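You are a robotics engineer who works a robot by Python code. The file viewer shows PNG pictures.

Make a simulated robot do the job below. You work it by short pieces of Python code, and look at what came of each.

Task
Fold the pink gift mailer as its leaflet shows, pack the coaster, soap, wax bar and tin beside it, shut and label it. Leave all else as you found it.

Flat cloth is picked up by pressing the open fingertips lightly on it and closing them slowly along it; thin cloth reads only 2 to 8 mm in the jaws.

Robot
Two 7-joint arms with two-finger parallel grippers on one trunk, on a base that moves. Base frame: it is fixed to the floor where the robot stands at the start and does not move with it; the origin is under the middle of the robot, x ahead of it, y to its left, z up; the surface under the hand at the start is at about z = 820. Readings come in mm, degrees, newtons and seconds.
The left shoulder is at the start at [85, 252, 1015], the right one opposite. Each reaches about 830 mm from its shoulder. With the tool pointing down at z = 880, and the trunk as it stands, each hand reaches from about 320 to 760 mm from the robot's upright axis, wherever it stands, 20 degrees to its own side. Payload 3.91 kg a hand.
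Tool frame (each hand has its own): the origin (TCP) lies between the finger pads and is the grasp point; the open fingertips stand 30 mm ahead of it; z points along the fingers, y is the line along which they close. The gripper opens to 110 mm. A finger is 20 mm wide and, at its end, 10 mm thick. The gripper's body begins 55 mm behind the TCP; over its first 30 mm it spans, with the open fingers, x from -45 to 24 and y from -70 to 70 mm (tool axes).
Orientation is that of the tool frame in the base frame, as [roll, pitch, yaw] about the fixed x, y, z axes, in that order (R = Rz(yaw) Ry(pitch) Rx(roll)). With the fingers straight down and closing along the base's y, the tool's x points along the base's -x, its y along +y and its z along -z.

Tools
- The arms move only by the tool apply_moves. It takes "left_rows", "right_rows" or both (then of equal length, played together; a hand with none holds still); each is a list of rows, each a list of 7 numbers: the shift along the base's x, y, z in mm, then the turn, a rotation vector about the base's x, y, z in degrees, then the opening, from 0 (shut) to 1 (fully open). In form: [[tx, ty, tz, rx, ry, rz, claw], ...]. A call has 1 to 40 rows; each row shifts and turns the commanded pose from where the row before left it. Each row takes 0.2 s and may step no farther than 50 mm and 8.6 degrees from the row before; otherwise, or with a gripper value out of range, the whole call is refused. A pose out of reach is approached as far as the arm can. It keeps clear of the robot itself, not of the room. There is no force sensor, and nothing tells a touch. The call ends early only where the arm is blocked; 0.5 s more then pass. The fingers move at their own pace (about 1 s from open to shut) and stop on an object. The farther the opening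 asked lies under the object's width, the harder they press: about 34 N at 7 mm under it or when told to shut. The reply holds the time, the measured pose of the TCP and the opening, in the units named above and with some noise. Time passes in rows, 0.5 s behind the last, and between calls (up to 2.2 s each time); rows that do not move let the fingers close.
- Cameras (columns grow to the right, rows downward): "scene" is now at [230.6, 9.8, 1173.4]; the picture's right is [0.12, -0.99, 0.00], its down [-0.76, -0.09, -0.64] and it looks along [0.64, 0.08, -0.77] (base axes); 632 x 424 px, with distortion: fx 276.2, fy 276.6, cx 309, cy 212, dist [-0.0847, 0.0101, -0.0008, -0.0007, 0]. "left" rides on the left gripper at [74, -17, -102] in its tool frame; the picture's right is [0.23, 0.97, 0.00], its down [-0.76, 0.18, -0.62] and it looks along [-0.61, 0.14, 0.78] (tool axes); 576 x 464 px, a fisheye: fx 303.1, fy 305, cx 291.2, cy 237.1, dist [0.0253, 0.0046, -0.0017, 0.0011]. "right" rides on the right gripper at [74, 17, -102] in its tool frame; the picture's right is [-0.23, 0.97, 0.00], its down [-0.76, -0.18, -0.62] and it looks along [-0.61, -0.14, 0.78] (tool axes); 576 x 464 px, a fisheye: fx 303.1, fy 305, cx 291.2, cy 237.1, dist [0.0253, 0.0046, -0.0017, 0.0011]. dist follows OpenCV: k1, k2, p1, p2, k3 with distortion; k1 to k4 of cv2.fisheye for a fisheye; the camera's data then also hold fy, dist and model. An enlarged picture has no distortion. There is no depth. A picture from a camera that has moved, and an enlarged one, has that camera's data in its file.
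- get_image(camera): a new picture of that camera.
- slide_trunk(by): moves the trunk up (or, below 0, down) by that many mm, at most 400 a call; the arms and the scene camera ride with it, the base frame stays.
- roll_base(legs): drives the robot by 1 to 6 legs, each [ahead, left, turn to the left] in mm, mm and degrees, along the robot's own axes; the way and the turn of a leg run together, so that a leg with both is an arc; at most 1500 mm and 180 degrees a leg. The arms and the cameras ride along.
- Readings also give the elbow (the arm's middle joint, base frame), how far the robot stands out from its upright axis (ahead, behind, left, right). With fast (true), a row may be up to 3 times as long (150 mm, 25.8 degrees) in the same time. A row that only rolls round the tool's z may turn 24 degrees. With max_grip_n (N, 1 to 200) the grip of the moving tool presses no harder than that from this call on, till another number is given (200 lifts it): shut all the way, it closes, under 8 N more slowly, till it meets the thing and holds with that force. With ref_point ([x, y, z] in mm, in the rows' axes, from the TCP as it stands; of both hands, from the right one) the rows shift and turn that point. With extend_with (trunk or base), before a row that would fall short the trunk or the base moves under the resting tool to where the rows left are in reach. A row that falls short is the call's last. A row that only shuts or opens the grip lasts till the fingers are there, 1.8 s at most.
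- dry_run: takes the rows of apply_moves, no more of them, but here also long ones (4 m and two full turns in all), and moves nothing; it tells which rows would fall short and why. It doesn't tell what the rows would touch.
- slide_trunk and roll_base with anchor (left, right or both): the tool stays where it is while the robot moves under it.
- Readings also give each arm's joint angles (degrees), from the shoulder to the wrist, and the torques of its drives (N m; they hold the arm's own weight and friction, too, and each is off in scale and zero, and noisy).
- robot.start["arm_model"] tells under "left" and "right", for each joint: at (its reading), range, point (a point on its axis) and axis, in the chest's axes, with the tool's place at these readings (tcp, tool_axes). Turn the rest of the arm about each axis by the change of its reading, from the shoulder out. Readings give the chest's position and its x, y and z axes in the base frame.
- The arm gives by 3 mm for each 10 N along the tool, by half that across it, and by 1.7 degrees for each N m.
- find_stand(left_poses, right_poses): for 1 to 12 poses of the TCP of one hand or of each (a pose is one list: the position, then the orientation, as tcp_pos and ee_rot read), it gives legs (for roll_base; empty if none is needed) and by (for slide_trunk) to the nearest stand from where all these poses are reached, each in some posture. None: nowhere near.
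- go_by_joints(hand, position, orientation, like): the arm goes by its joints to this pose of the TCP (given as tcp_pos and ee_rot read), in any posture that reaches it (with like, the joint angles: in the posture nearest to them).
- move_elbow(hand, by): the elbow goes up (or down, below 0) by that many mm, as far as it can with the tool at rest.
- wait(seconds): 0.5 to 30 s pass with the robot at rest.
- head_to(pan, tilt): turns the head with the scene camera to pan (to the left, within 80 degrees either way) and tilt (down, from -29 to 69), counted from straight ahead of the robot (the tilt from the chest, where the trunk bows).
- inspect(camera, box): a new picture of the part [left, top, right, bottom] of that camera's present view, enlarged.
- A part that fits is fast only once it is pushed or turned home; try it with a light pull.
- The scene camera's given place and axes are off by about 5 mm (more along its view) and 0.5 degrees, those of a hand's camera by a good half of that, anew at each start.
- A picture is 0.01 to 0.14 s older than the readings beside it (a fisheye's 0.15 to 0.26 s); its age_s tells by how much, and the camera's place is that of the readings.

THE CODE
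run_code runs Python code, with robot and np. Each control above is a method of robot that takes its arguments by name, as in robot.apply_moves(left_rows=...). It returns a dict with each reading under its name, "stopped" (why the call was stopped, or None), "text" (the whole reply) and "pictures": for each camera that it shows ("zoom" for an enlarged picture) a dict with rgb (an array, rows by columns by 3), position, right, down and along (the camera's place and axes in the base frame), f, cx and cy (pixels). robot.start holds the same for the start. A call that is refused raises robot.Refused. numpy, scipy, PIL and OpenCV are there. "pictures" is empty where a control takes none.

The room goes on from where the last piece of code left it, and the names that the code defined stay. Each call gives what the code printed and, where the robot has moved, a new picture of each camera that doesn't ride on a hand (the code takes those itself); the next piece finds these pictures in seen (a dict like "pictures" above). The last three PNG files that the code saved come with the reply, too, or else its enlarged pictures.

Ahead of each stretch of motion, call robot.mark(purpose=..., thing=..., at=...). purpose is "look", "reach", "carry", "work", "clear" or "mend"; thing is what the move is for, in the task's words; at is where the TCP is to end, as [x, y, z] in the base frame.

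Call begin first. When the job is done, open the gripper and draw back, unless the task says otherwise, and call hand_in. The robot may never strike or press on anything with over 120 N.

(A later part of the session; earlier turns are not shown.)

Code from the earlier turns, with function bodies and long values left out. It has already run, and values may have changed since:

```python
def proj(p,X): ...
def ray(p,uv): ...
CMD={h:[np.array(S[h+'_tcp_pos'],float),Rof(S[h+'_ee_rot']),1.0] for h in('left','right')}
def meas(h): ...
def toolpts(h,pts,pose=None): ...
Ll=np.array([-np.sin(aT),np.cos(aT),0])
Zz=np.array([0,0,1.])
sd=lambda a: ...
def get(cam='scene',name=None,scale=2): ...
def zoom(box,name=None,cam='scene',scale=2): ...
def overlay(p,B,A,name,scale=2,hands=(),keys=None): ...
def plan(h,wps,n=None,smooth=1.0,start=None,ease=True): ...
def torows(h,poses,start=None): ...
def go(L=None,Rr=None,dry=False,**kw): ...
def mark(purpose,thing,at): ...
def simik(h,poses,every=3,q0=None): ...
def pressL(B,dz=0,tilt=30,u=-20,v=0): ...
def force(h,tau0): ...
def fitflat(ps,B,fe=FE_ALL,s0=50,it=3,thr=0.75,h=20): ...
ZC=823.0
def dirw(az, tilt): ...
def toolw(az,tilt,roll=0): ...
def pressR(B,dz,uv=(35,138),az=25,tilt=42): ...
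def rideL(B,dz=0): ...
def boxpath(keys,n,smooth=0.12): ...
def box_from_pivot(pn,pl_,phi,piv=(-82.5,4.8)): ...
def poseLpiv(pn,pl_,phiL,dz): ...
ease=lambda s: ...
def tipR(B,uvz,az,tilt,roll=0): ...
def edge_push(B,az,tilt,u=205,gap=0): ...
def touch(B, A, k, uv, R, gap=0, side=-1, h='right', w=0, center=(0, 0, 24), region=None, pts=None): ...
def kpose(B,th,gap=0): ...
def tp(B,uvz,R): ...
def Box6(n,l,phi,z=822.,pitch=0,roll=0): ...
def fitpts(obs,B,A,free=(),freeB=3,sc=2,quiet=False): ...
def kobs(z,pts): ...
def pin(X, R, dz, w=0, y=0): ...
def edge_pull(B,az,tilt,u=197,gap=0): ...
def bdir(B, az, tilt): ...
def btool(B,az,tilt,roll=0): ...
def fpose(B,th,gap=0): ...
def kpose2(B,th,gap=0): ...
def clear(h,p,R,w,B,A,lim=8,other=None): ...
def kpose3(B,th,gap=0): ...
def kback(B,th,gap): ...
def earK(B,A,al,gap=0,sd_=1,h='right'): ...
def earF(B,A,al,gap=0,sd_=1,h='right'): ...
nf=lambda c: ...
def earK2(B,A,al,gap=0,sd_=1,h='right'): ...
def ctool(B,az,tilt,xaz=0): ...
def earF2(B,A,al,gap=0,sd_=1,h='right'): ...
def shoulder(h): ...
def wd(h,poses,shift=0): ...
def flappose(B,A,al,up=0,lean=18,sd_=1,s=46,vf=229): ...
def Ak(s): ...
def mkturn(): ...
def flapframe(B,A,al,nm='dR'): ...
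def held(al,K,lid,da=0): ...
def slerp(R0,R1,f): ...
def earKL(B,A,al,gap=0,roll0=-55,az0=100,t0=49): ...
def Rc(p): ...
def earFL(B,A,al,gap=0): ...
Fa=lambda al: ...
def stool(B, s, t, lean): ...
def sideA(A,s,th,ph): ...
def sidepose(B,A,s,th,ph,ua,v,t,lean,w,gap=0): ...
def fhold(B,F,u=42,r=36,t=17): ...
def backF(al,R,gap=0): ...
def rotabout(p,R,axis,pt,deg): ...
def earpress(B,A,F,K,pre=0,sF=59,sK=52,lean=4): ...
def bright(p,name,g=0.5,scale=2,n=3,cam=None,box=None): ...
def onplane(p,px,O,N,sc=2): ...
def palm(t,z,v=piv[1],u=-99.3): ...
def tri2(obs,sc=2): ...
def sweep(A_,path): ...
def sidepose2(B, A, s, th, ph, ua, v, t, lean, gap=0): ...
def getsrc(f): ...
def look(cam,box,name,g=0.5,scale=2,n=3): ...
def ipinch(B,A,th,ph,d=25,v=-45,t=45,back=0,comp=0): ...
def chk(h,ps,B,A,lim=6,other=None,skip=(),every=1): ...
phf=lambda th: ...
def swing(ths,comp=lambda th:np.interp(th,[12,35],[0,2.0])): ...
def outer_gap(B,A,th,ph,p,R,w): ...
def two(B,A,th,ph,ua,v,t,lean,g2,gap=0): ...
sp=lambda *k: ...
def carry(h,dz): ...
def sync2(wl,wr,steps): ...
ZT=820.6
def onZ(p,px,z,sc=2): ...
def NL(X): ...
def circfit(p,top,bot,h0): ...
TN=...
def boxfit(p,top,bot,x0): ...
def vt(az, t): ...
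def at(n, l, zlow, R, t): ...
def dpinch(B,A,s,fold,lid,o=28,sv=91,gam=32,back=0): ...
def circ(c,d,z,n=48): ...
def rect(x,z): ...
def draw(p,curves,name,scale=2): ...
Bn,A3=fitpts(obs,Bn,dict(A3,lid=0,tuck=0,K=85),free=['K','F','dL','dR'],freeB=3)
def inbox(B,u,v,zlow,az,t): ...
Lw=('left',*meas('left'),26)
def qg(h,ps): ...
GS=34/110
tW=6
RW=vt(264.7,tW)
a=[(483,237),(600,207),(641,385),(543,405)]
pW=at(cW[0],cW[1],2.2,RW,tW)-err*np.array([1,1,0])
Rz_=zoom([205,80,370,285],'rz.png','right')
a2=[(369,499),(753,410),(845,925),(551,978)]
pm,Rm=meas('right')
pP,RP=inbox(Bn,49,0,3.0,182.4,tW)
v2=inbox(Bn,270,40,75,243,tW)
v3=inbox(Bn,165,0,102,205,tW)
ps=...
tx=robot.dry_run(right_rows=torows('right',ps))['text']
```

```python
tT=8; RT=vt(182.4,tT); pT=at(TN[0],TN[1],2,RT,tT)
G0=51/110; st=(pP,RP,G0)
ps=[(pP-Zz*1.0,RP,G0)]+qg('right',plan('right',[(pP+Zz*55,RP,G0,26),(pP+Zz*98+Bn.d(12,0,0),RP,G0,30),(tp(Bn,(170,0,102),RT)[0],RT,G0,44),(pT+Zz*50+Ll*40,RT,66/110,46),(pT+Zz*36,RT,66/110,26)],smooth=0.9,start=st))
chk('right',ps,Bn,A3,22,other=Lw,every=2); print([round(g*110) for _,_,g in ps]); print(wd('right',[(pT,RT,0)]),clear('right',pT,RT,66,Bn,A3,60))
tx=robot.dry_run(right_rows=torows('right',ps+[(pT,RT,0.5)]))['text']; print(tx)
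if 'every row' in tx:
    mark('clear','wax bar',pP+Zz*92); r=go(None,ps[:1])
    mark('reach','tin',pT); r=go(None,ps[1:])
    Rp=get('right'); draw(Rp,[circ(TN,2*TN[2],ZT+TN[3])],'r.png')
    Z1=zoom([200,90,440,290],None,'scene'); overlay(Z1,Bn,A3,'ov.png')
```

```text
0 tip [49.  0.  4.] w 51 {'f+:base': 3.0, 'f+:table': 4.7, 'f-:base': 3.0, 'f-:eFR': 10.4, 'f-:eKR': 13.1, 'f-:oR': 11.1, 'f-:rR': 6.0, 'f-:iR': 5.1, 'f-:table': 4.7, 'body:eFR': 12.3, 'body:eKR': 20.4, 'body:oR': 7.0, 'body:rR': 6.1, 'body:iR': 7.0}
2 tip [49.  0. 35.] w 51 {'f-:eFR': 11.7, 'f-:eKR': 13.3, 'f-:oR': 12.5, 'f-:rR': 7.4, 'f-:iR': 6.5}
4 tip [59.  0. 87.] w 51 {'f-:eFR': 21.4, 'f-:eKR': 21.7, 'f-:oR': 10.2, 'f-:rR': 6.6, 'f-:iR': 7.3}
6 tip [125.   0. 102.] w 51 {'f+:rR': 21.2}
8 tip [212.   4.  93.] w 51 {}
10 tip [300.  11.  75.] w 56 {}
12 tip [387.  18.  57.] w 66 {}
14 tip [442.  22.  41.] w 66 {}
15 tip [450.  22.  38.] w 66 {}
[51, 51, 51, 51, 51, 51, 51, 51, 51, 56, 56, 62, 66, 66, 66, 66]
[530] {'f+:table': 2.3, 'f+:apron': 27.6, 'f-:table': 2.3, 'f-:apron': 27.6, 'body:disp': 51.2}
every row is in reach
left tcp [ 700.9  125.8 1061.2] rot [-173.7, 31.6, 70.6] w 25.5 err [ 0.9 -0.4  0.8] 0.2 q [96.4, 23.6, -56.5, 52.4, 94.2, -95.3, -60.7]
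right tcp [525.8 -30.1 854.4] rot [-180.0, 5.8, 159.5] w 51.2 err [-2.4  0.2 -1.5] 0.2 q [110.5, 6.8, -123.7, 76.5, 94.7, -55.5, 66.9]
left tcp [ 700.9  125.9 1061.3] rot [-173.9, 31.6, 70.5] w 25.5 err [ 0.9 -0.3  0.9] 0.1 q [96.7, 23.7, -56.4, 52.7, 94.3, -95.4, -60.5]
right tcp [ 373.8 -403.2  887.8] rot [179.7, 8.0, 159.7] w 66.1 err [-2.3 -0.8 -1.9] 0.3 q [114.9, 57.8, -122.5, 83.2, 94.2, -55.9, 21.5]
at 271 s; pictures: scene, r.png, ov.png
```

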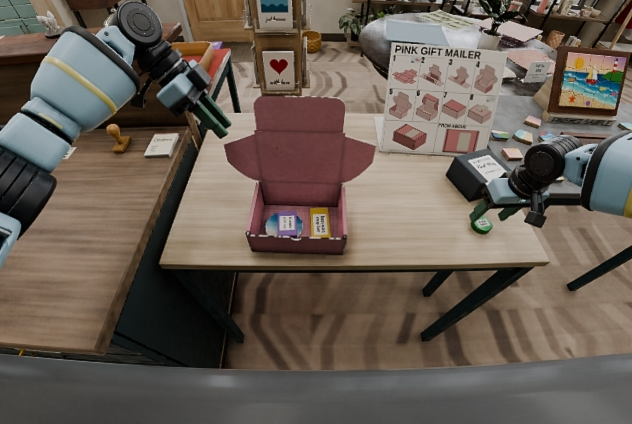

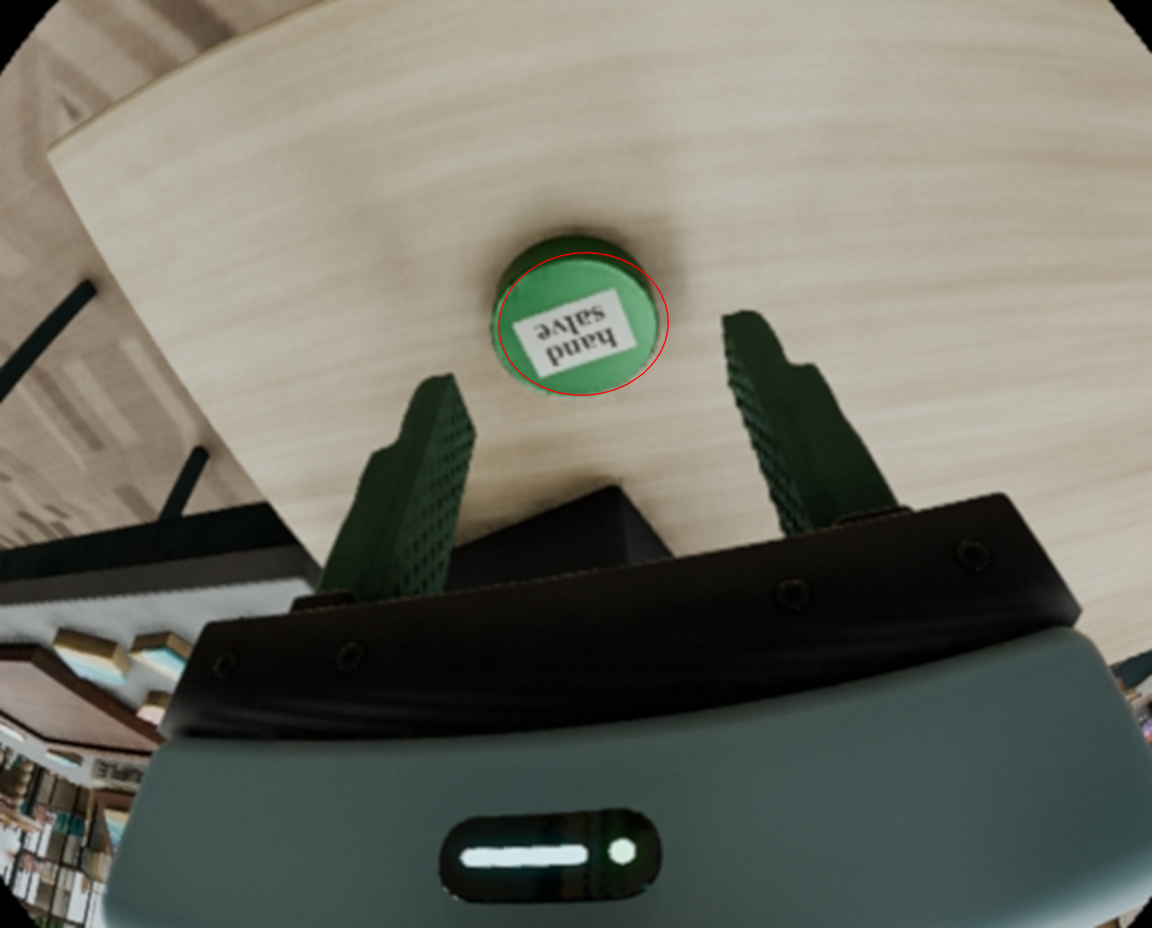

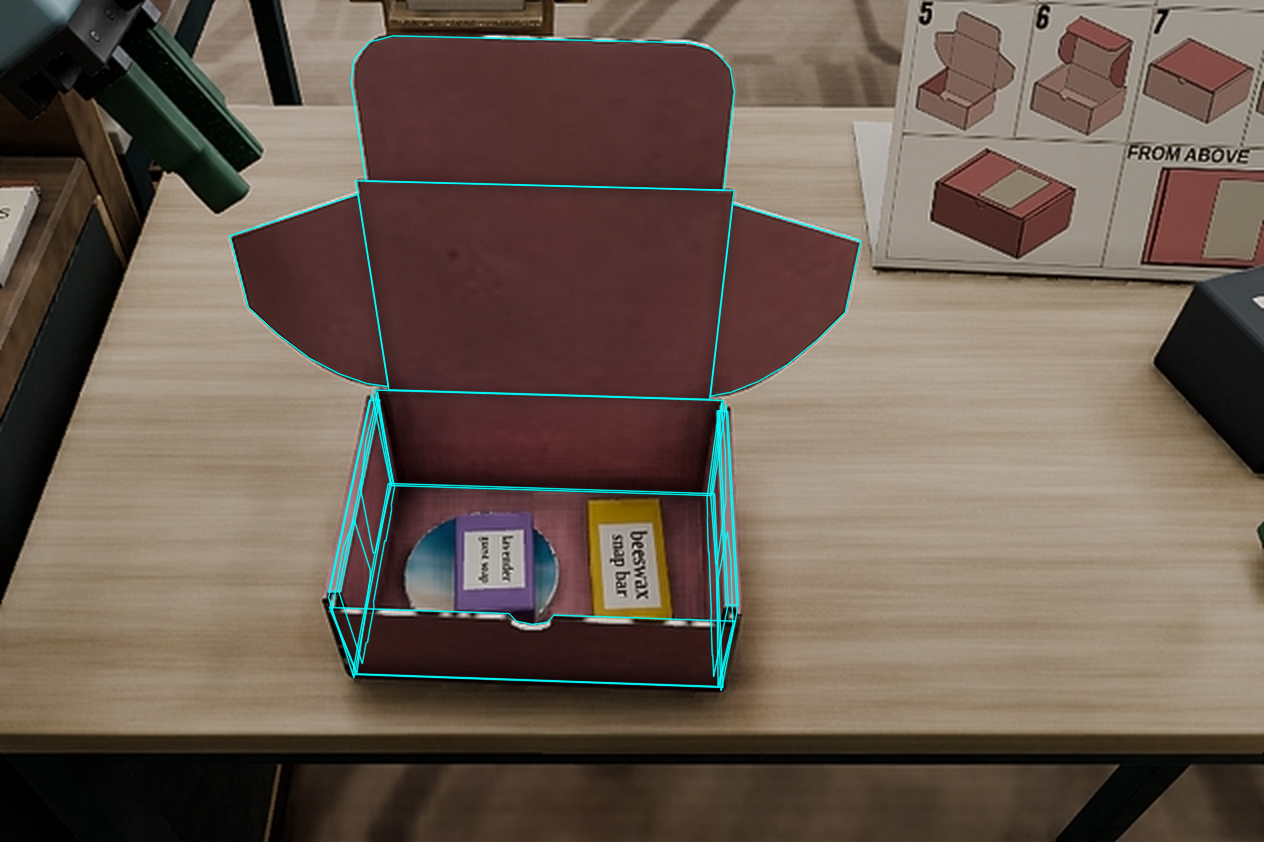

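```python
c=np.mean([NL(onZ(Rp,q,ZT+14))[:2] for q in [(513,324),(616,289),(637,345),(541,378)]],0); print(c)
err=meas('right')[0]-CMD['right'][0]
pT=at(c[0],c[1],3.5,RT,tT)-err*np.array([1,1,0])
ps=plan('right',[(pT+Zz*13,RT,66/110,16),(pT,RT,66/110,7)],smooth=0.6)
mark('reach','tin',pT)
r=go(None,ps+[(pT,RT,36/110)],max_grip_n=24)
Rp=get('right','r.png')
zl=(meas('right')[0]+30*meas('right')[1][:,2])[2]-10*sd(tT)-ZT; print('tip low',zl)
wc=np.mean([Bn.inv(onZ(Z1,q,ZC+10.4)) for q in [(599,523),(654,523),(661,610),(603,608)]],0); print(wc)
```

```text
[ 508.62030057 -227.37492177]
left tcp [ 701.   125.9 1061.2] rot [-173.8, 31.6, 70.4] w 25.5 err [ 1.  -0.3  0.8] 0.2 q [96.7, 23.7, -56.4, 52.7, 94.3, -95.4, -60.5]
right tcp [ 379.1 -404.7  853.7] rot [179.7, 8.0, 159.7] w 46.1 err [-0.  -0.3 -1.5] 0.3 q [109.7, 55.4, -121.7, 79.0, 94.2, -52.3, 20.4]
tip low 2.0006341586422423
[50.06887727  3.62513581 11.4       ]
at 274 s; pictures: scene, r.png
```

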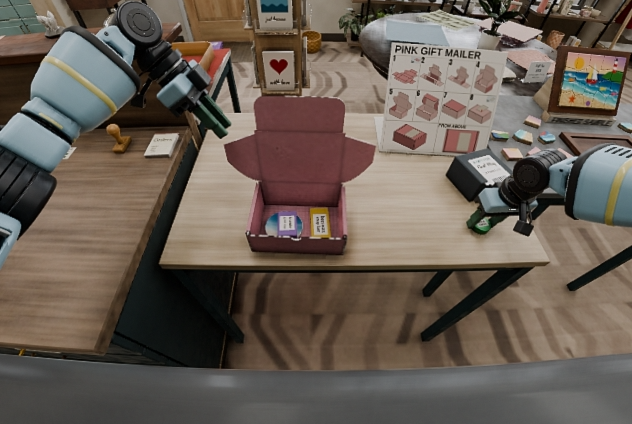

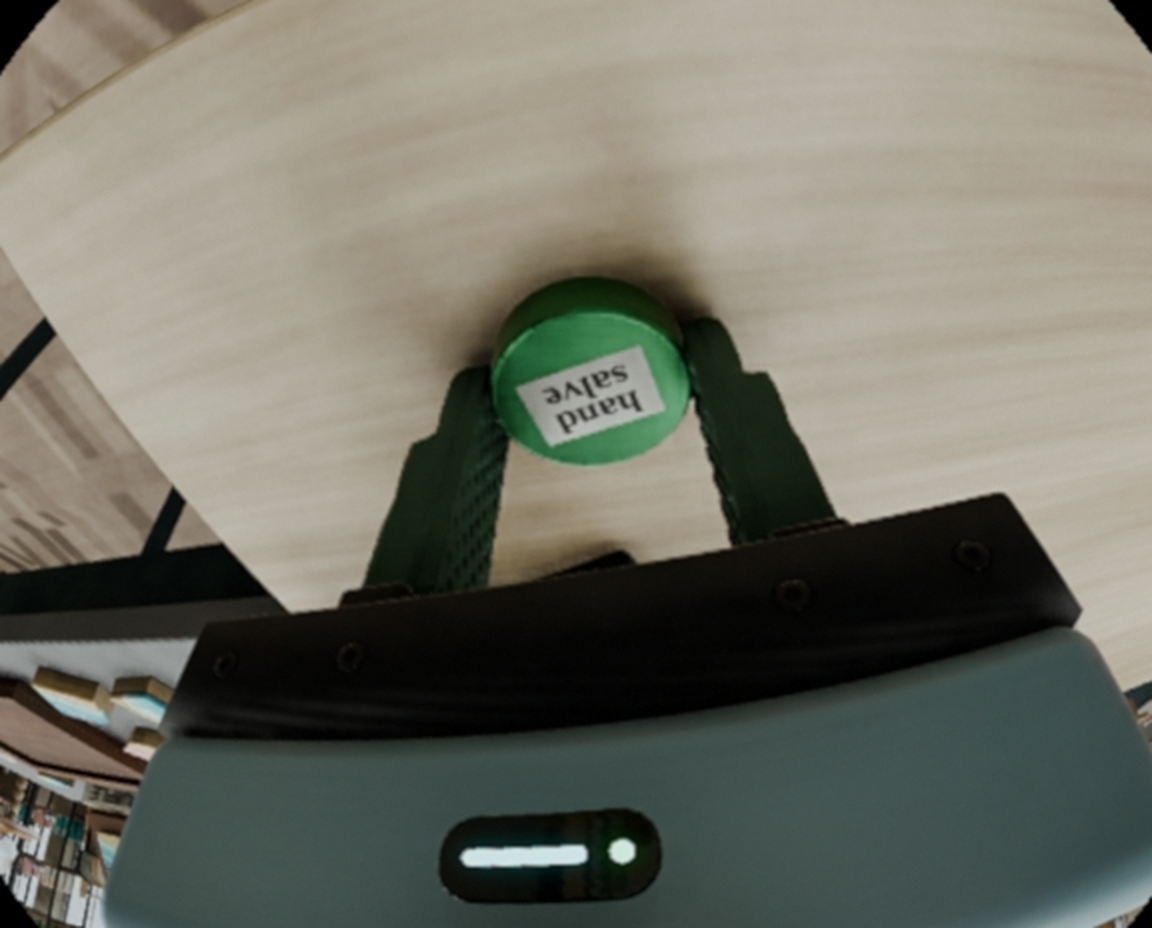

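```python
GT=36/110
pP,RP=inbox(Bn,49,5,10.4+2.6,182.4,tT)
v3=inbox(Bn,160,2,100,182.4,tT)
ps=plan('right',[(pT+Zz*28+Ll*8,RT,GT,18),(v3[0],RT,GT,46),(pP+Zz*86+Bn.d(8,0,0),RP,GT,42),(pP+Zz*55,RP,GT,26),(pP+Zz*12,RP,GT,24),(pP,RP,GT,6)],smooth=0.8)
chk('right',ps,Bn,A3,18,other=Lw,every=2)
tx=robot.dry_run(right_rows=torows('right',ps))['text']; print(tx)
if 'every row' in tx:
    mark('carry','tin',pP)
    r=go(None,ps)
    Rp=get('right','r.png')
    Lp=get('left'); overlay(Lp,Bn,A3,'l.png',keys=['dL','lid','tuck','K'],hands=['left'])
```

```text
0 tip [449.  26.  10.] w 36 {'f+:table': 10.1, 'f-:table': 10.1}
2 tip [414.  23.  39.] w 36 {}
4 tip [326.  16.  61.] w 36 {}
6 tip [237.   8.  83.] w 36 {}
8 tip [150.   3. 101.] w 36 {}
10 tip [70.  5. 99.] w 36 {'f-:rR': 17.4}
12 tip [49.  5. 58.] w 36 {'f-:rR': 14.9, 'f-:iR': 14.0}
14 tip [49.  5. 23.] w 36 {'f-:rR': 14.6, 'f-:iR': 13.7}
16 tip [49.  5. 15.] w 36 {'f+:base': 14.0, 'f+:table': 15.7, 'f-:base': 14.0, 'f-:rR': 13.4, 'f-:iR': 12.6, 'f-:table': 15.7, 'body:oR': 17.1, 'body:rR': 16.2, 'body:iR': 17.1}
every row is in reach
left tcp [ 700.5  126.  1061.6] rot [-173.9, 31.6, 70.5] w 25.5 err [ 0.5 -0.2  1.2] 0.1 q [96.5, 23.7, -56.5, 52.5, 94.2, -95.4, -60.6]
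right tcp [529.8 -33.1 868.6] rot [179.7, 8.1, 159.7] w 46.1 err [-1.9 -1.   1.5] 0.3 q [108.9, 9.8, -117.7, 78.9, 87.7, -59.6, 68.8]
at 277 s; pictures: scene, r.png, l.png
```

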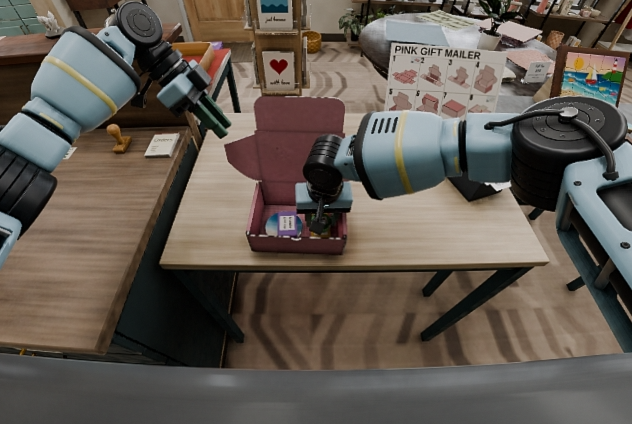

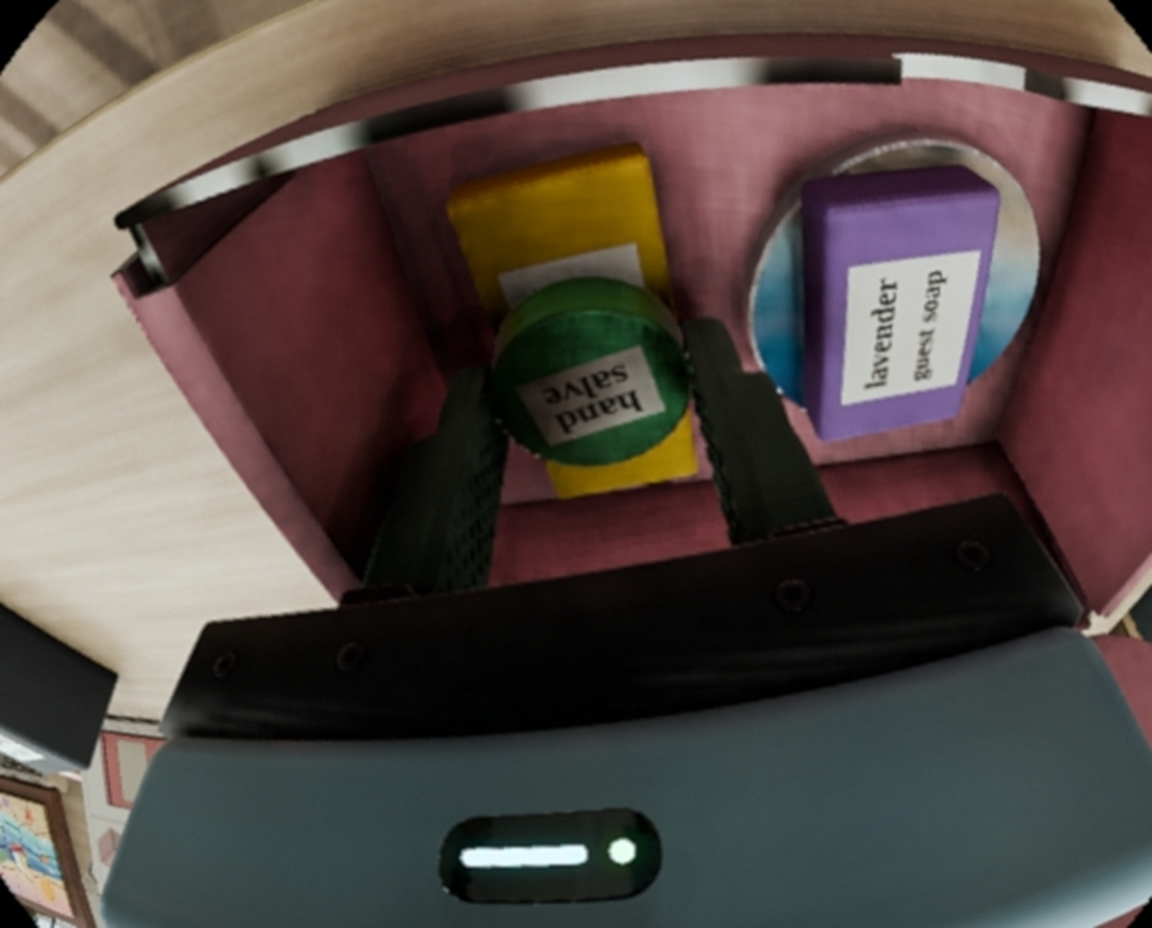

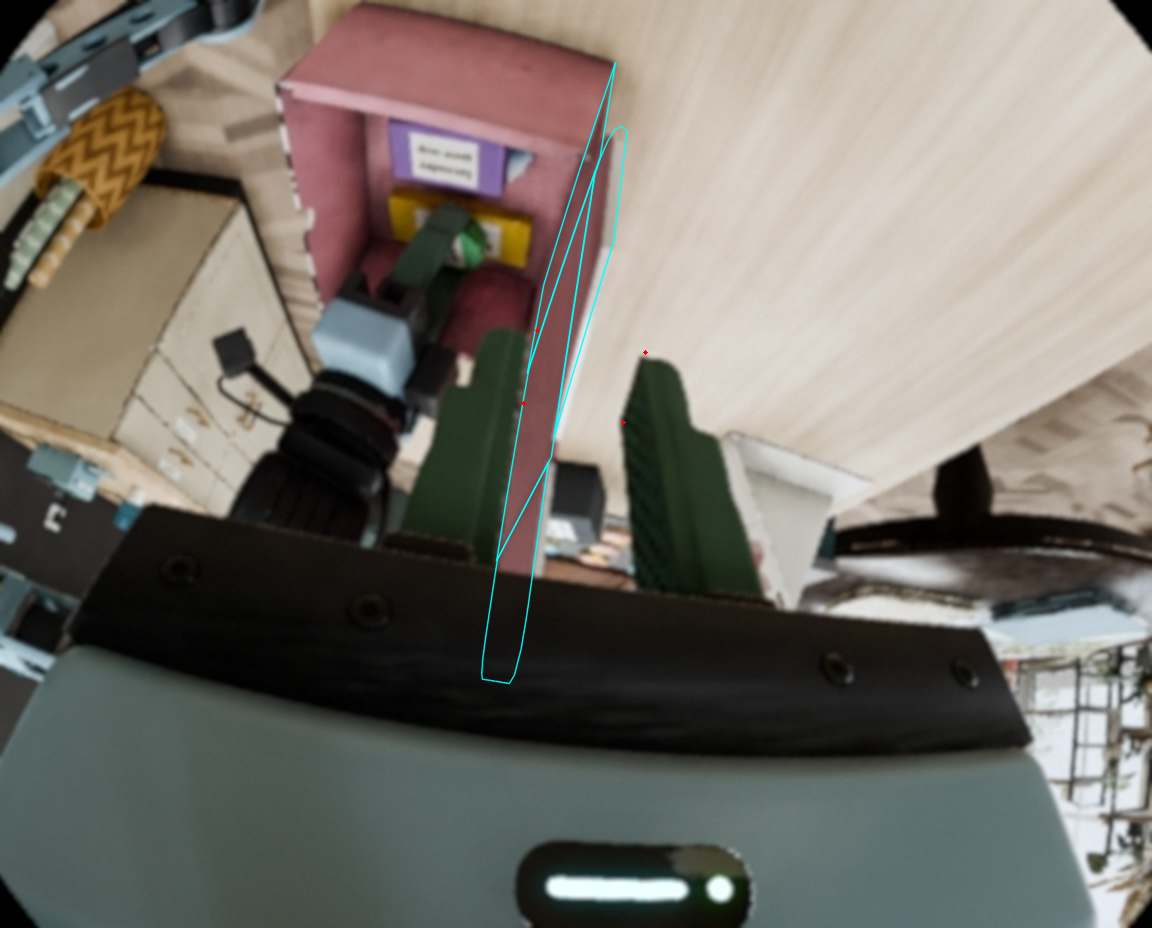

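```python
G0=54/110; st=(pP,RP,G0)
pw,Rw_=dpinch(Bn,A3,1,A3['dR'],0,back=52)
mid=tp(Bn,(135,8,180),slerp(RP,Rw_,0.55))
ps=[(pP-Zz*0.8,RP,G0)]+qg('right',plan('right',[(pP+Zz*50,RP,G0,26),(pP+Zz*92+Bn.d(6,0,0),slerp(RP,Rw_,0.05),G0,30),(mid[0],mid[1],36/110,34,8.4),(pw+Zz*8+Bn.d(2,-16,0),Rw_,26/110,30,8.4),(pw,Rw_,26/110,20)],smooth=0.9,start=st))
chk('right',ps,Bn,A3,20,other=Lw); print([round(g*110) for _,_,g in ps])
fl=[(*dpinch(Bn,A3,1,f,0),0) for f in np.linspace(-7,96,8)]+[(*dpinch(Bn,A3,1,96,l_),0) for l_ in np.linspace(10,57,5)]
tx=robot.dry_run(right_rows=torows('right',ps+fl))['text']; print(tx); print(wd('right',[(pw,Rw_,0)]))
simik('right',ps+fl,4)
```

```text
0 tip [49.  5. 15.] w 54 {'f+:base': 13.2, 'f+:table': 14.9, 'f-:base': 13.2, 'f-:eFR': 10.0, 'f-:eKR': 11.2, 'f-:oR': 9.5, 'f-:rR': 4.4, 'f-:iR': 3.6, 'f-:table': 14.9, 'body:oR': 16.3, 'body:rR': 15.4, 'body:iR': 16.3}
1 tip [49.  5. 24.] w 54 {'f-:eFR': 10.5, 'f-:eKR': 11.3, 'f-:oR': 10.8, 'f-:rR': 5.7, 'f-:iR': 4.8}
2 tip [49.  5. 45.] w 54 {'f-:eFR': 12.0, 'f-:eKR': 11.6, 'f-:oR': 11.0, 'f-:rR': 5.9, 'f-:iR': 5.0}
3 tip [50.  5. 71.] w 54 {'f-:eFR': 17.0, 'f-:eKR': 15.3, 'f-:oR': 14.0, 'f-:rR': 8.8, 'f-:iR': 8.0}
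4 tip [54.  5. 98.] w 54 {'f-:oR': 19.0, 'f-:rR': 16.1, 'f-:iR': 16.8}
5 tip [ 64.   6. 116.] w 54 {}
6 tip [ 78.   7. 129.] w 49 {}
7 tip [ 92.   8. 142.] w 49 {}
8 tip [106.   8. 154.] w 42 {}
9 tip [120.   8. 167.] w 42 {}
10 tip [132.  11. 178.] w 36 {}
11 tip [137.  21. 187.] w 36 {}
12 tip [140.  35. 195.] w 32 {}
13 tip [143.  49. 203.] w 32 {}
14 tip [146.  63. 211.] w 26 {}
15 tip [149.  77. 216.] w 26 {}
16 tip [149.  90. 215.] w 26 {}
17 tip [148.  95. 212.] w 26 {}
[54, 54, 54, 54, 54, 54, 49, 49, 42, 42, 36, 36, 32, 32, 26, 26, 26, 26]
every row is in reach
[610]
0 [ 106.   10. -113.   78.   84.  -63.   68.] err 0.0 0.0 elbow [ 340.  -73. 1176.] wrist [ 476.  175. 1054.]
4 [107.  17. -99.  85.  82. -75.  64.] err 0.0 0.0 elbow [ 336. -107. 1191.] wrist [ 474.  163. 1137.]
8 [106.  32. -90.  95.  87. -72.  27.] err 0.0 0.0 elbow [ 305. -194. 1193.] wrist [ 474.   64. 1186.]
12 [103.  36. -79.  84. 101. -76. -22.] err 0.0 0.0 elbow [ 293. -214. 1181.] wrist [ 525.  -13. 1214.]
16 [104.  23. -74.  50. 110. -90. -66.] err 0.0 0.0 elbow [ 325. -146. 1187.] wrist [ 614.  -43. 1222.]
20 [ 98.  33. -77.  79.  95. -69. -22.] err 0.0 0.0 elbow [ 300. -196. 1157.] wrist [ 540.   -2. 1182.]
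24 [102.  26. -84.  96.  61. -81.  64.] err 0.0 0.0 elbow [ 318. -162. 1172.] wrist [ 458.  113. 1190.]
28 [  96.   24. -101.  117.   14.  -95.  106.] err 0.0 0.0 elbow [ 316. -148. 1131.] wrist [ 318.  156. 1076.]
30 [  79.   22. -105.  112.  -27. -101.  108.] err 0.0 0.0 elbow [ 281. -140. 1040.] wrist [270. 158. 958.]
at 277 s; pictures: scene
```

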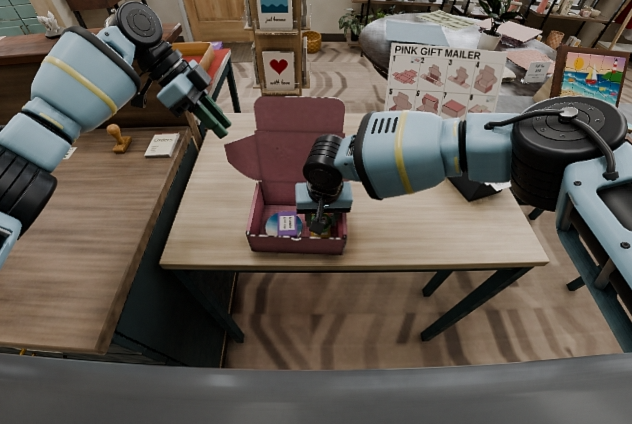

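```python
ps=[(p-Bn.d(0.8,0,0)*(i<5),R,min(g,52/110)) for i,(p,R,g) in enumerate(ps)]
mark('clear','tin',pP+Zz*92); r=go(None,ps[:1])
mark('reach','right side flap of the lid',dpinch(Bn,A3,1,A3['dR'],0)[0]); r=go(None,ps[1:],max_grip_n=200)
Rp=get('right'); overlay(Rp,Bn,A3,'r.png',keys=['dR','lid','tuck','K'],hands=['right'])
Z1=zoom([190,70,430,270],None,'scene'); overlay(Z1,Bn,A3,'ov.png',hands=['left','right'])
```

```text
left tcp [ 700.8  125.9 1061.6] rot [-173.9, 31.6, 70.5] w 25.5 err [ 0.8 -0.3  1.2] 0.1 q [96.5, 23.7, -56.4, 52.5, 94.2, -95.4, -60.6]
right tcp [529.4 -31.8 866.6] rot [179.8, 7.9, 159.7] w 52.0 err [-2.7 -0.4  0.3] 0.3 q [108.6, 9.6, -117.7, 78.7, 87.6, -59.5, 68.9]
left tcp [ 701.1  126.1 1061.1] rot [-173.8, 31.6, 70.5] w 25.5 err [ 1.1 -0.1  0.7] 0.1 q [96.7, 23.7, -56.4, 52.7, 94.2, -95.4, -60.4]
right tcp [ 567.9 -178.3 1057.7] rot [173.7, 32.6, -110.9] w 26.3 err [-4.4 -0.5 -1.7] 0.3 q [109.7, 23.7, -89.5, 48.6, 122.5, -84.9, -70.2]
at 282 s; pictures: scene, r.png, ov.png
```

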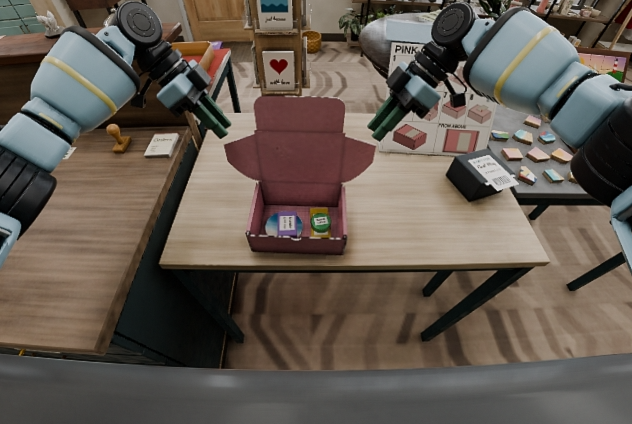

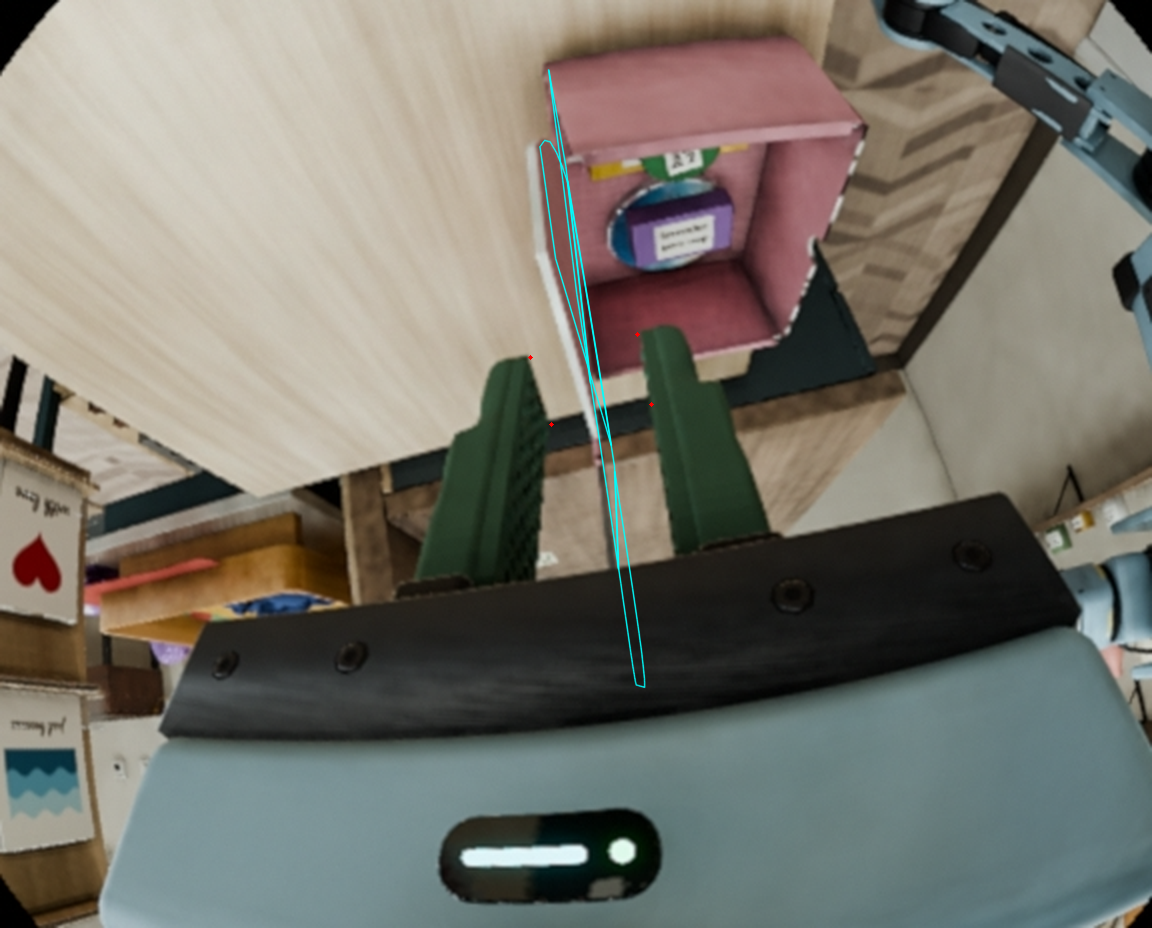

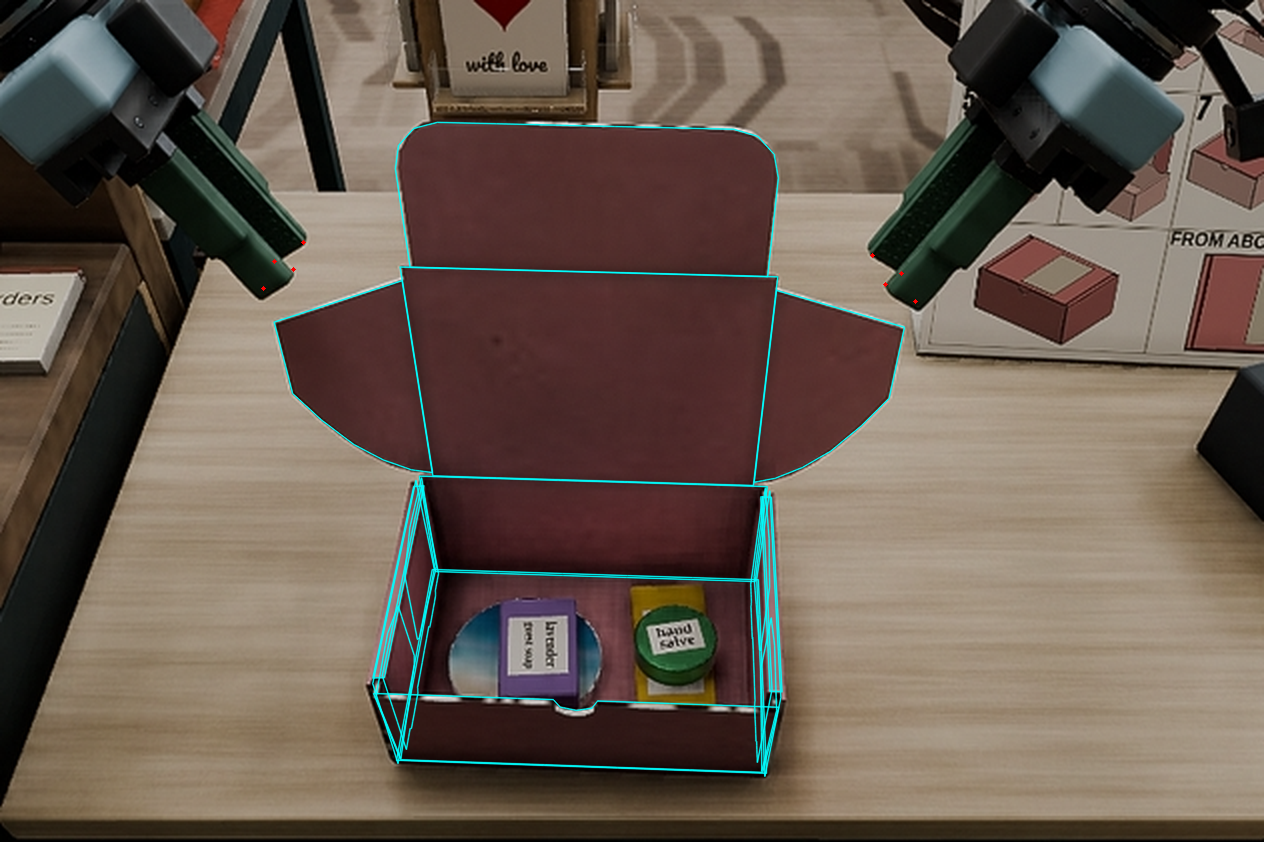

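```python
eL=meas('left')[0]-CMD['left'][0]; eR=meas('right')[0]-CMD['right'][0]-Bn.d(0,2,0)
def appr(h,s,e):
    k='dR' if s>0 else 'dL'; out=[]
    for b,w in ((44,26),(31,26),(18,22),(7,18),(1,14),(0,14),(0,0)):
        p,R=dpinch(Bn,A3,s,A3[k],0,back=b); out.append((p-e,R,w/110))
    return out
psL=appr('left',-1,eL); psR=appr('right',1,eR)
mark('reach','side flaps of the lid',psR[-1][0])
r=go(psL,psR,max_grip_n=200)
Z1=zoom([190,70,430,270],None,'scene'); overlay(Z1,Bn,A3,'ov.png',hands=['left','right'])
for h in('left','right'):
    pm,Rm=meas(h); print(Bn.inv(pm+30*Rm[:,2]).round(1))
print(Bn.inv(dpinch(Bn,A3,-1,A3['dL'],0,back=-30)[0]).round(1),Bn.inv(dpinch(Bn,A3,1,A3['dR'],0,back=-30)[0]).round(1))
```

```text
left tcp [ 687.7  100.7 1016.3] rot [-173.7, 31.6, 69.6] w 2.5 err [1.3 0.2 0.6] 0.3 q [92.6, 21.0, -57.1, 52.6, 92.1, -91.4, -61.4]
right tcp [ 580.6 -149.9 1016.2] rot [173.8, 32.4, -110.9] w 2.1 err [-2.8  0.3 -1.2] 0.3 q [105.6, 20.5, -89.1, 48.0, 120.3, -80.8, -69.8]
[-121.4   83.4  168.9]
[119.4  90.8 169. ]
[-121.    83.5  169. ] [120.8  87.8 168.6]
at 284 s; pictures: scene, ov.png
```

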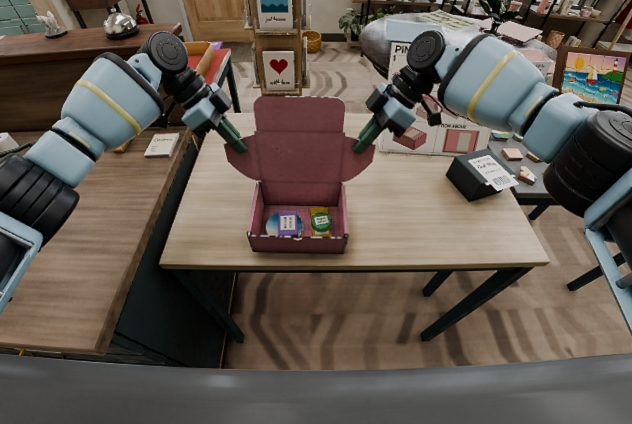

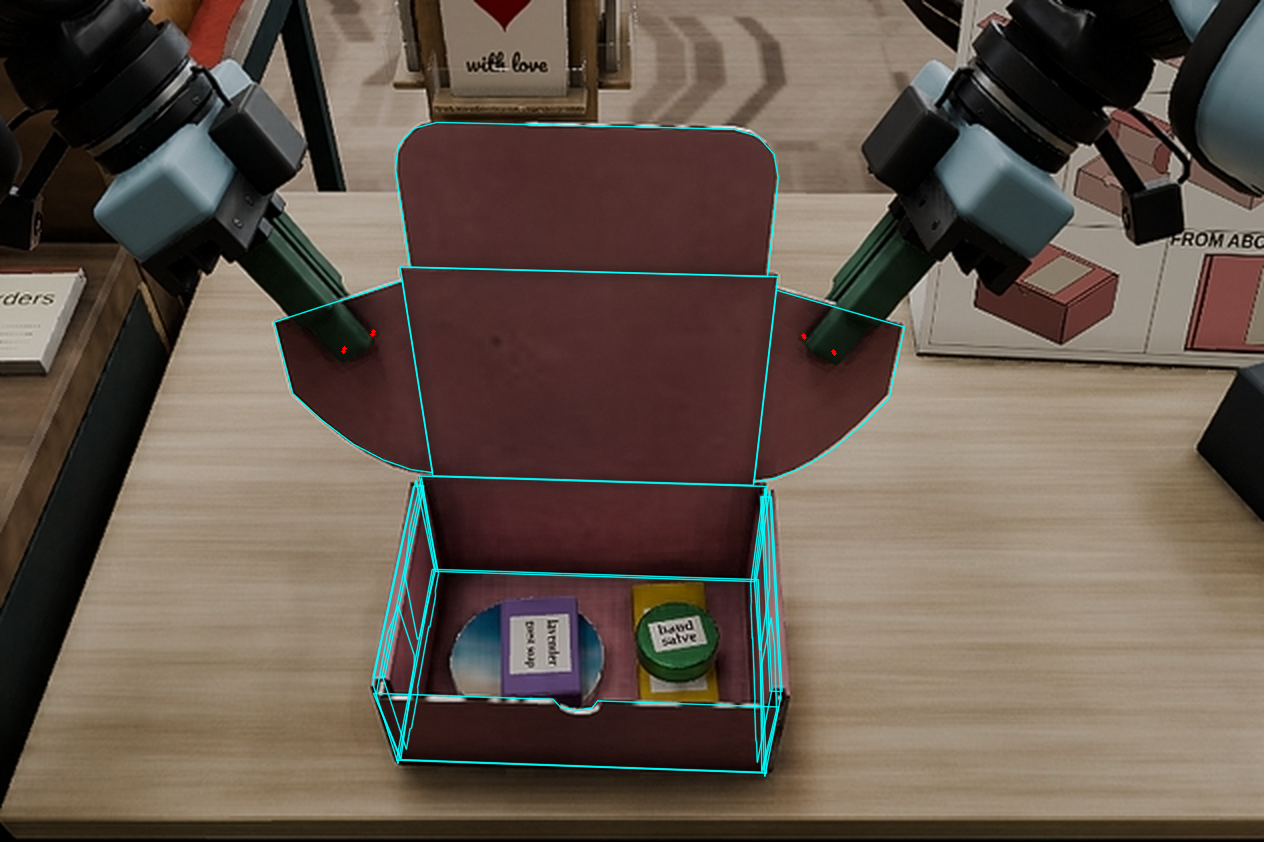

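```python
eL2=np.array([0.5,-0.5,0.3]); eR2=np.array([-2.2,-0.2,-0.5]); FD=97
fs=np.r_[0.04,np.linspace(0.11,0.94,12),0.985,1]
def foldp(s,e0,e1):
    k='dR' if s>0 else 'dL'; out=[]
    for f in fs:
        p,R=dpinch(Bn,A3,s,A3[k]+f*(FD-A3[k]),0); out.append((p-(e0+(e1-e0)*min(1,f*1.5)),R,0))
    return out
psL=foldp(-1,eL,eL2); psR=foldp(1,eR,eR2)
tx=go(psL,psR,dry=True)
if 'every row' in tx:
    mark('work','side flaps of the lid',psR[-1][0])
    r=go(psL,psR)
    Ax=dict(A3,dL=FD,dR=FD)
    Z1=zoom([190,70,430,270],None,'scene'); overlay(Z1,Bn,Ax,'ov.png',hands=['left','right'])
    Rp=get('right'); overlay(Rp,Bn,Ax,'r.png',hands=['right'])
    Lp=get('left'); overlay(Lp,Bn,Ax,'l.png',hands=['left'])
```

```text
15 rows: every row is in reach
left tcp [ 627.4   73.  1018.6] rot [179.4, 27.1, 161.2] w 1.9 err [-0.4 -1.4 -1.2] 0.3 q [89.7, 22.0, -67.6, 93.7, 47.2, -95.5, 65.6]
right tcp [ 553.8  -84.4 1020.5] rot [-179.3, 27.1, 148.2] w 2.1 err [-2.   0.1 -0.1] 0.2 q [124.4, 16.9, -114.4, 92.0, 76.5, -67.9, 88.5]
at 287 s; pictures: scene, ov.png, r.png, l.png
```

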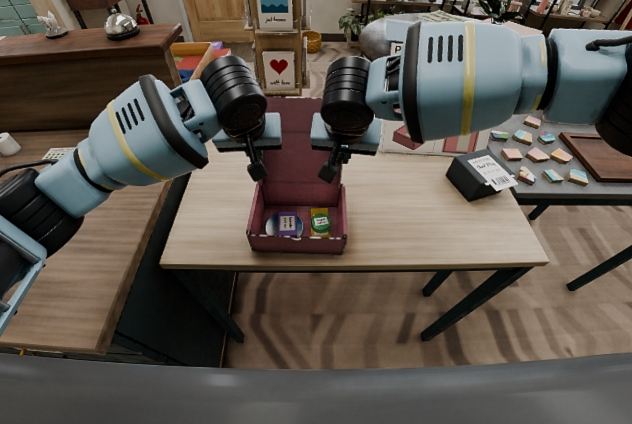

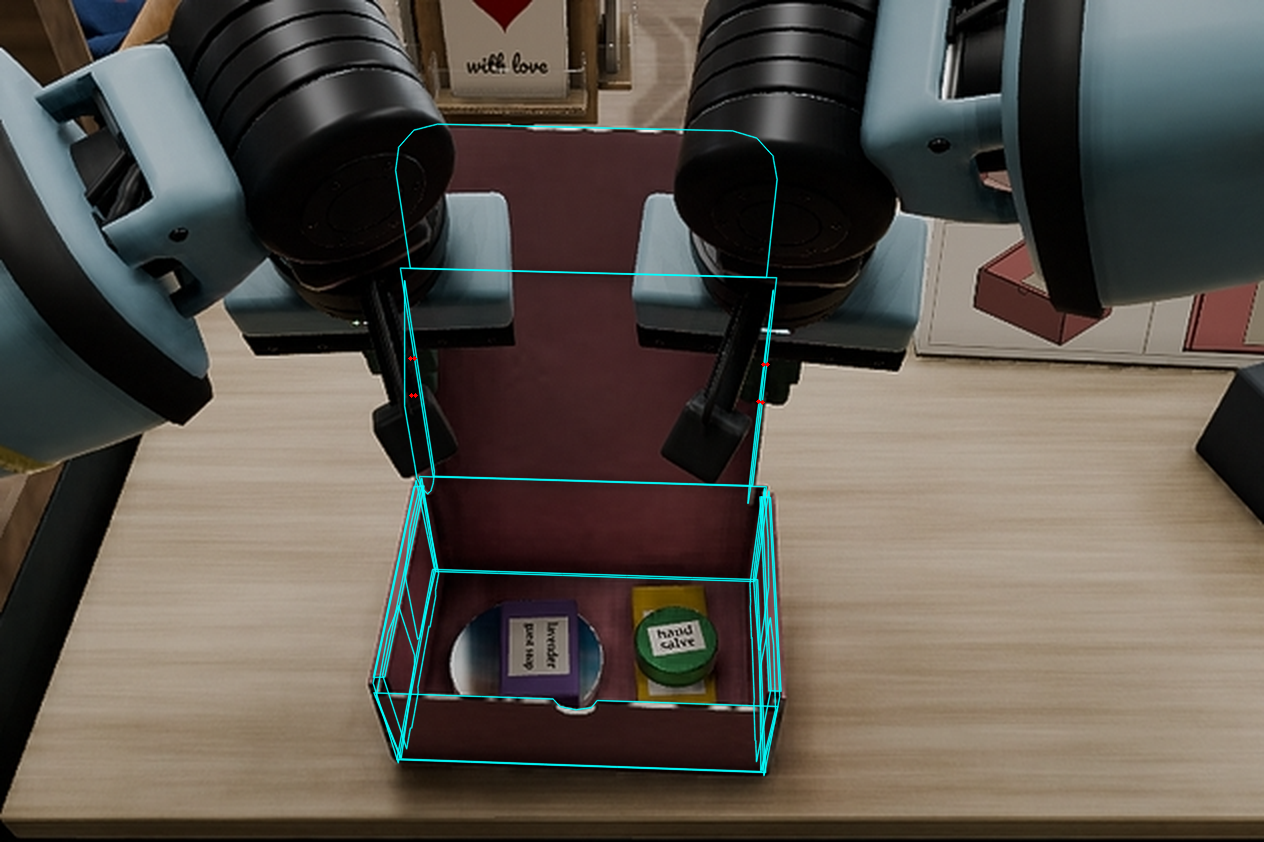

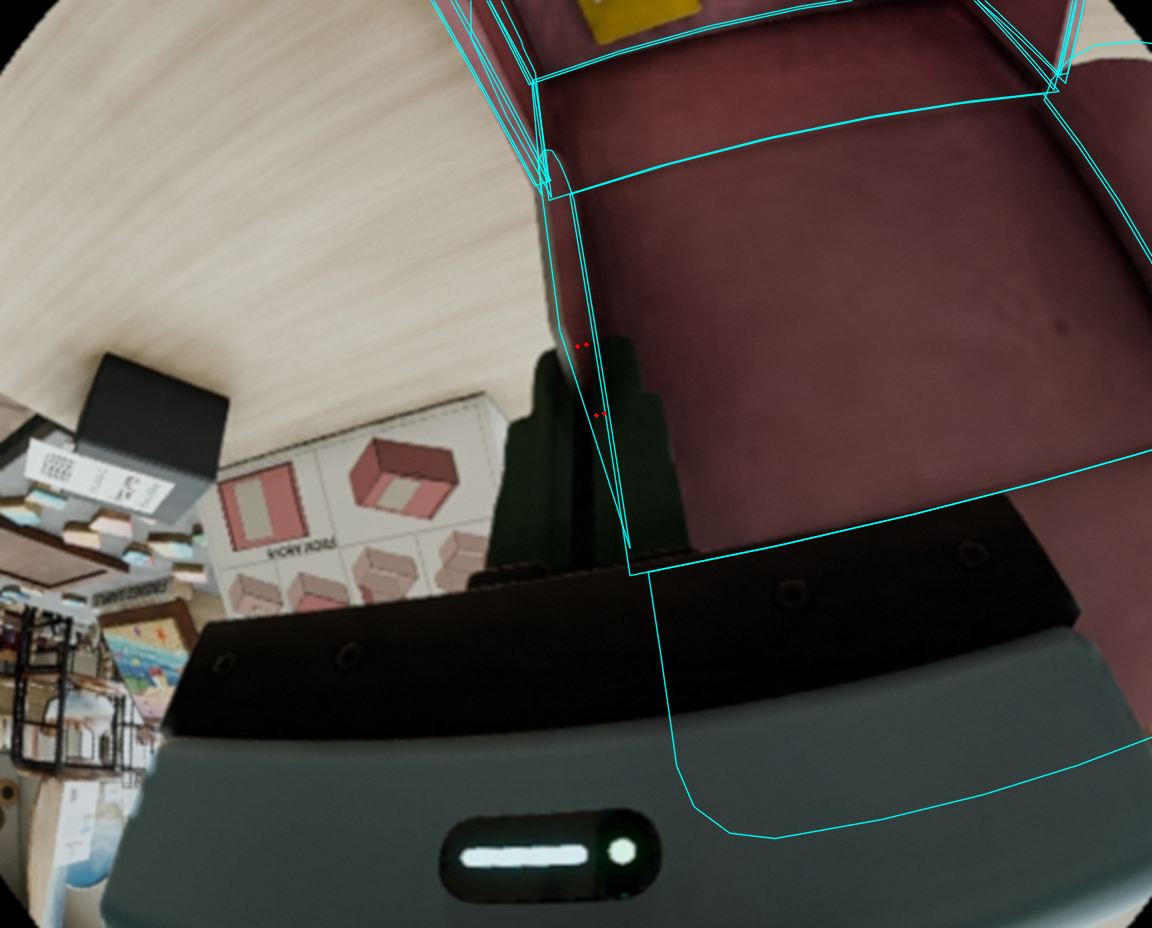

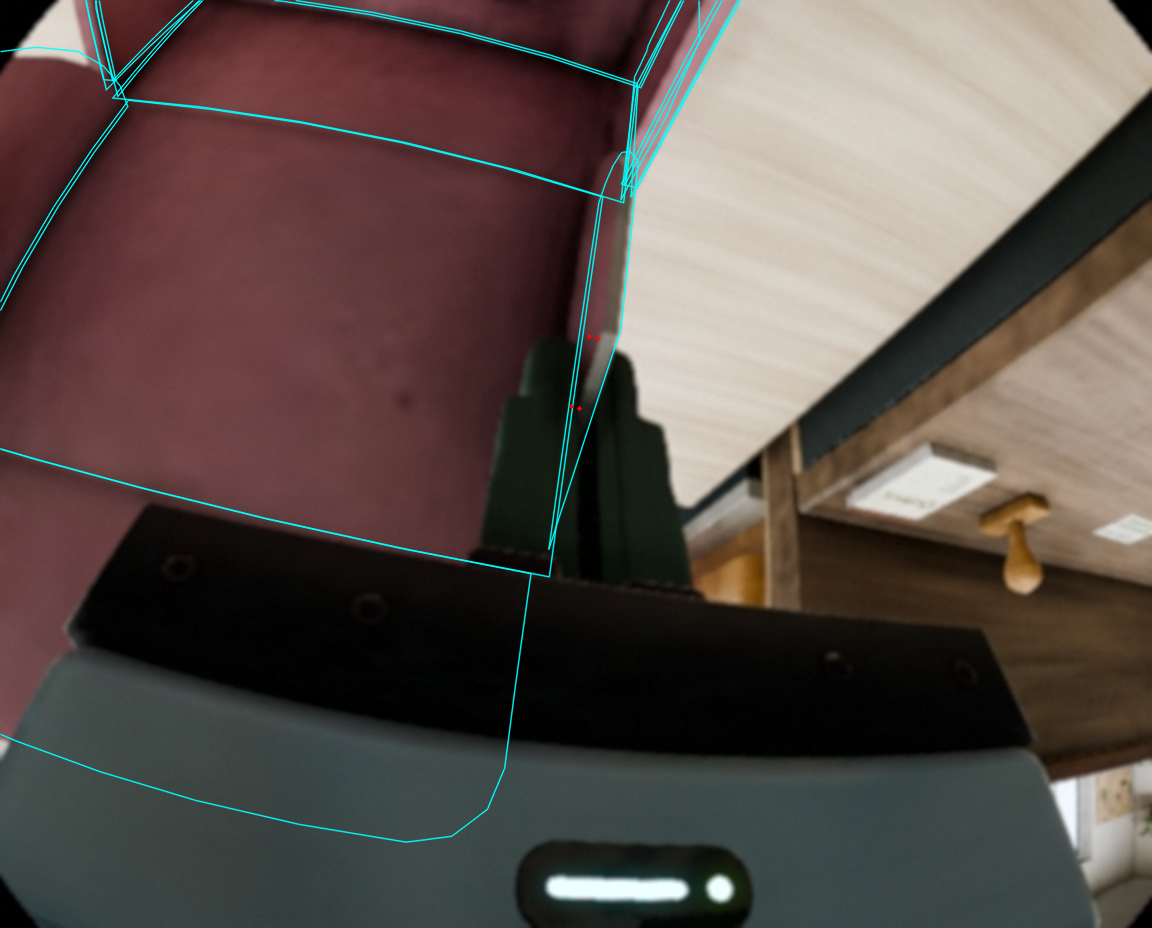

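```python
LB_r=zoom([0,165,130,285],None,'right')
def lidp(s,e,ls,w=0): 
    out=[]
    for l_ in ls:
        p,R=dpinch(Bn,A3,s,FD,l_); out.append((p-e,R,w))
    return out
ls=[3,9,16,23,29,34,37]
psL=lidp(-1,eL2,ls); psR=lidp(1,eR2,ls)
mark('work','lid of the mailer',psR[-1][0])
r=go(psL,psR)
Ax=dict(A3,dL=FD,dR=FD,lid=37)
Z1=zoom([190,70,430,270],None,'scene'); overlay(Z1,Bn,Ax,'ov.png',hands=['left','right'])
Rp=get('right','r.png'); Lp=get('left','l.png')
```

```text
left tcp [568.5 101.4 975.8] rot [-171.7, 63.7, 168.1] w 2.1 err [-0.1 -0.9 -0. ] 0.3 q [76.7, 31.5, -83.3, 120.3, -2.5, -90.1, 89.2]
right tcp [495.3 -55.5 977.8] rot [171.5, 63.6, 141.5] w 2.1 err [-1.3  1.1  1.2] 0.3 q [119.1, 12.0, -128.3, 117.0, 25.0, -89.2, 135.3]
at 289 s; pictures: scene, ov.png, r.png, l.png
```

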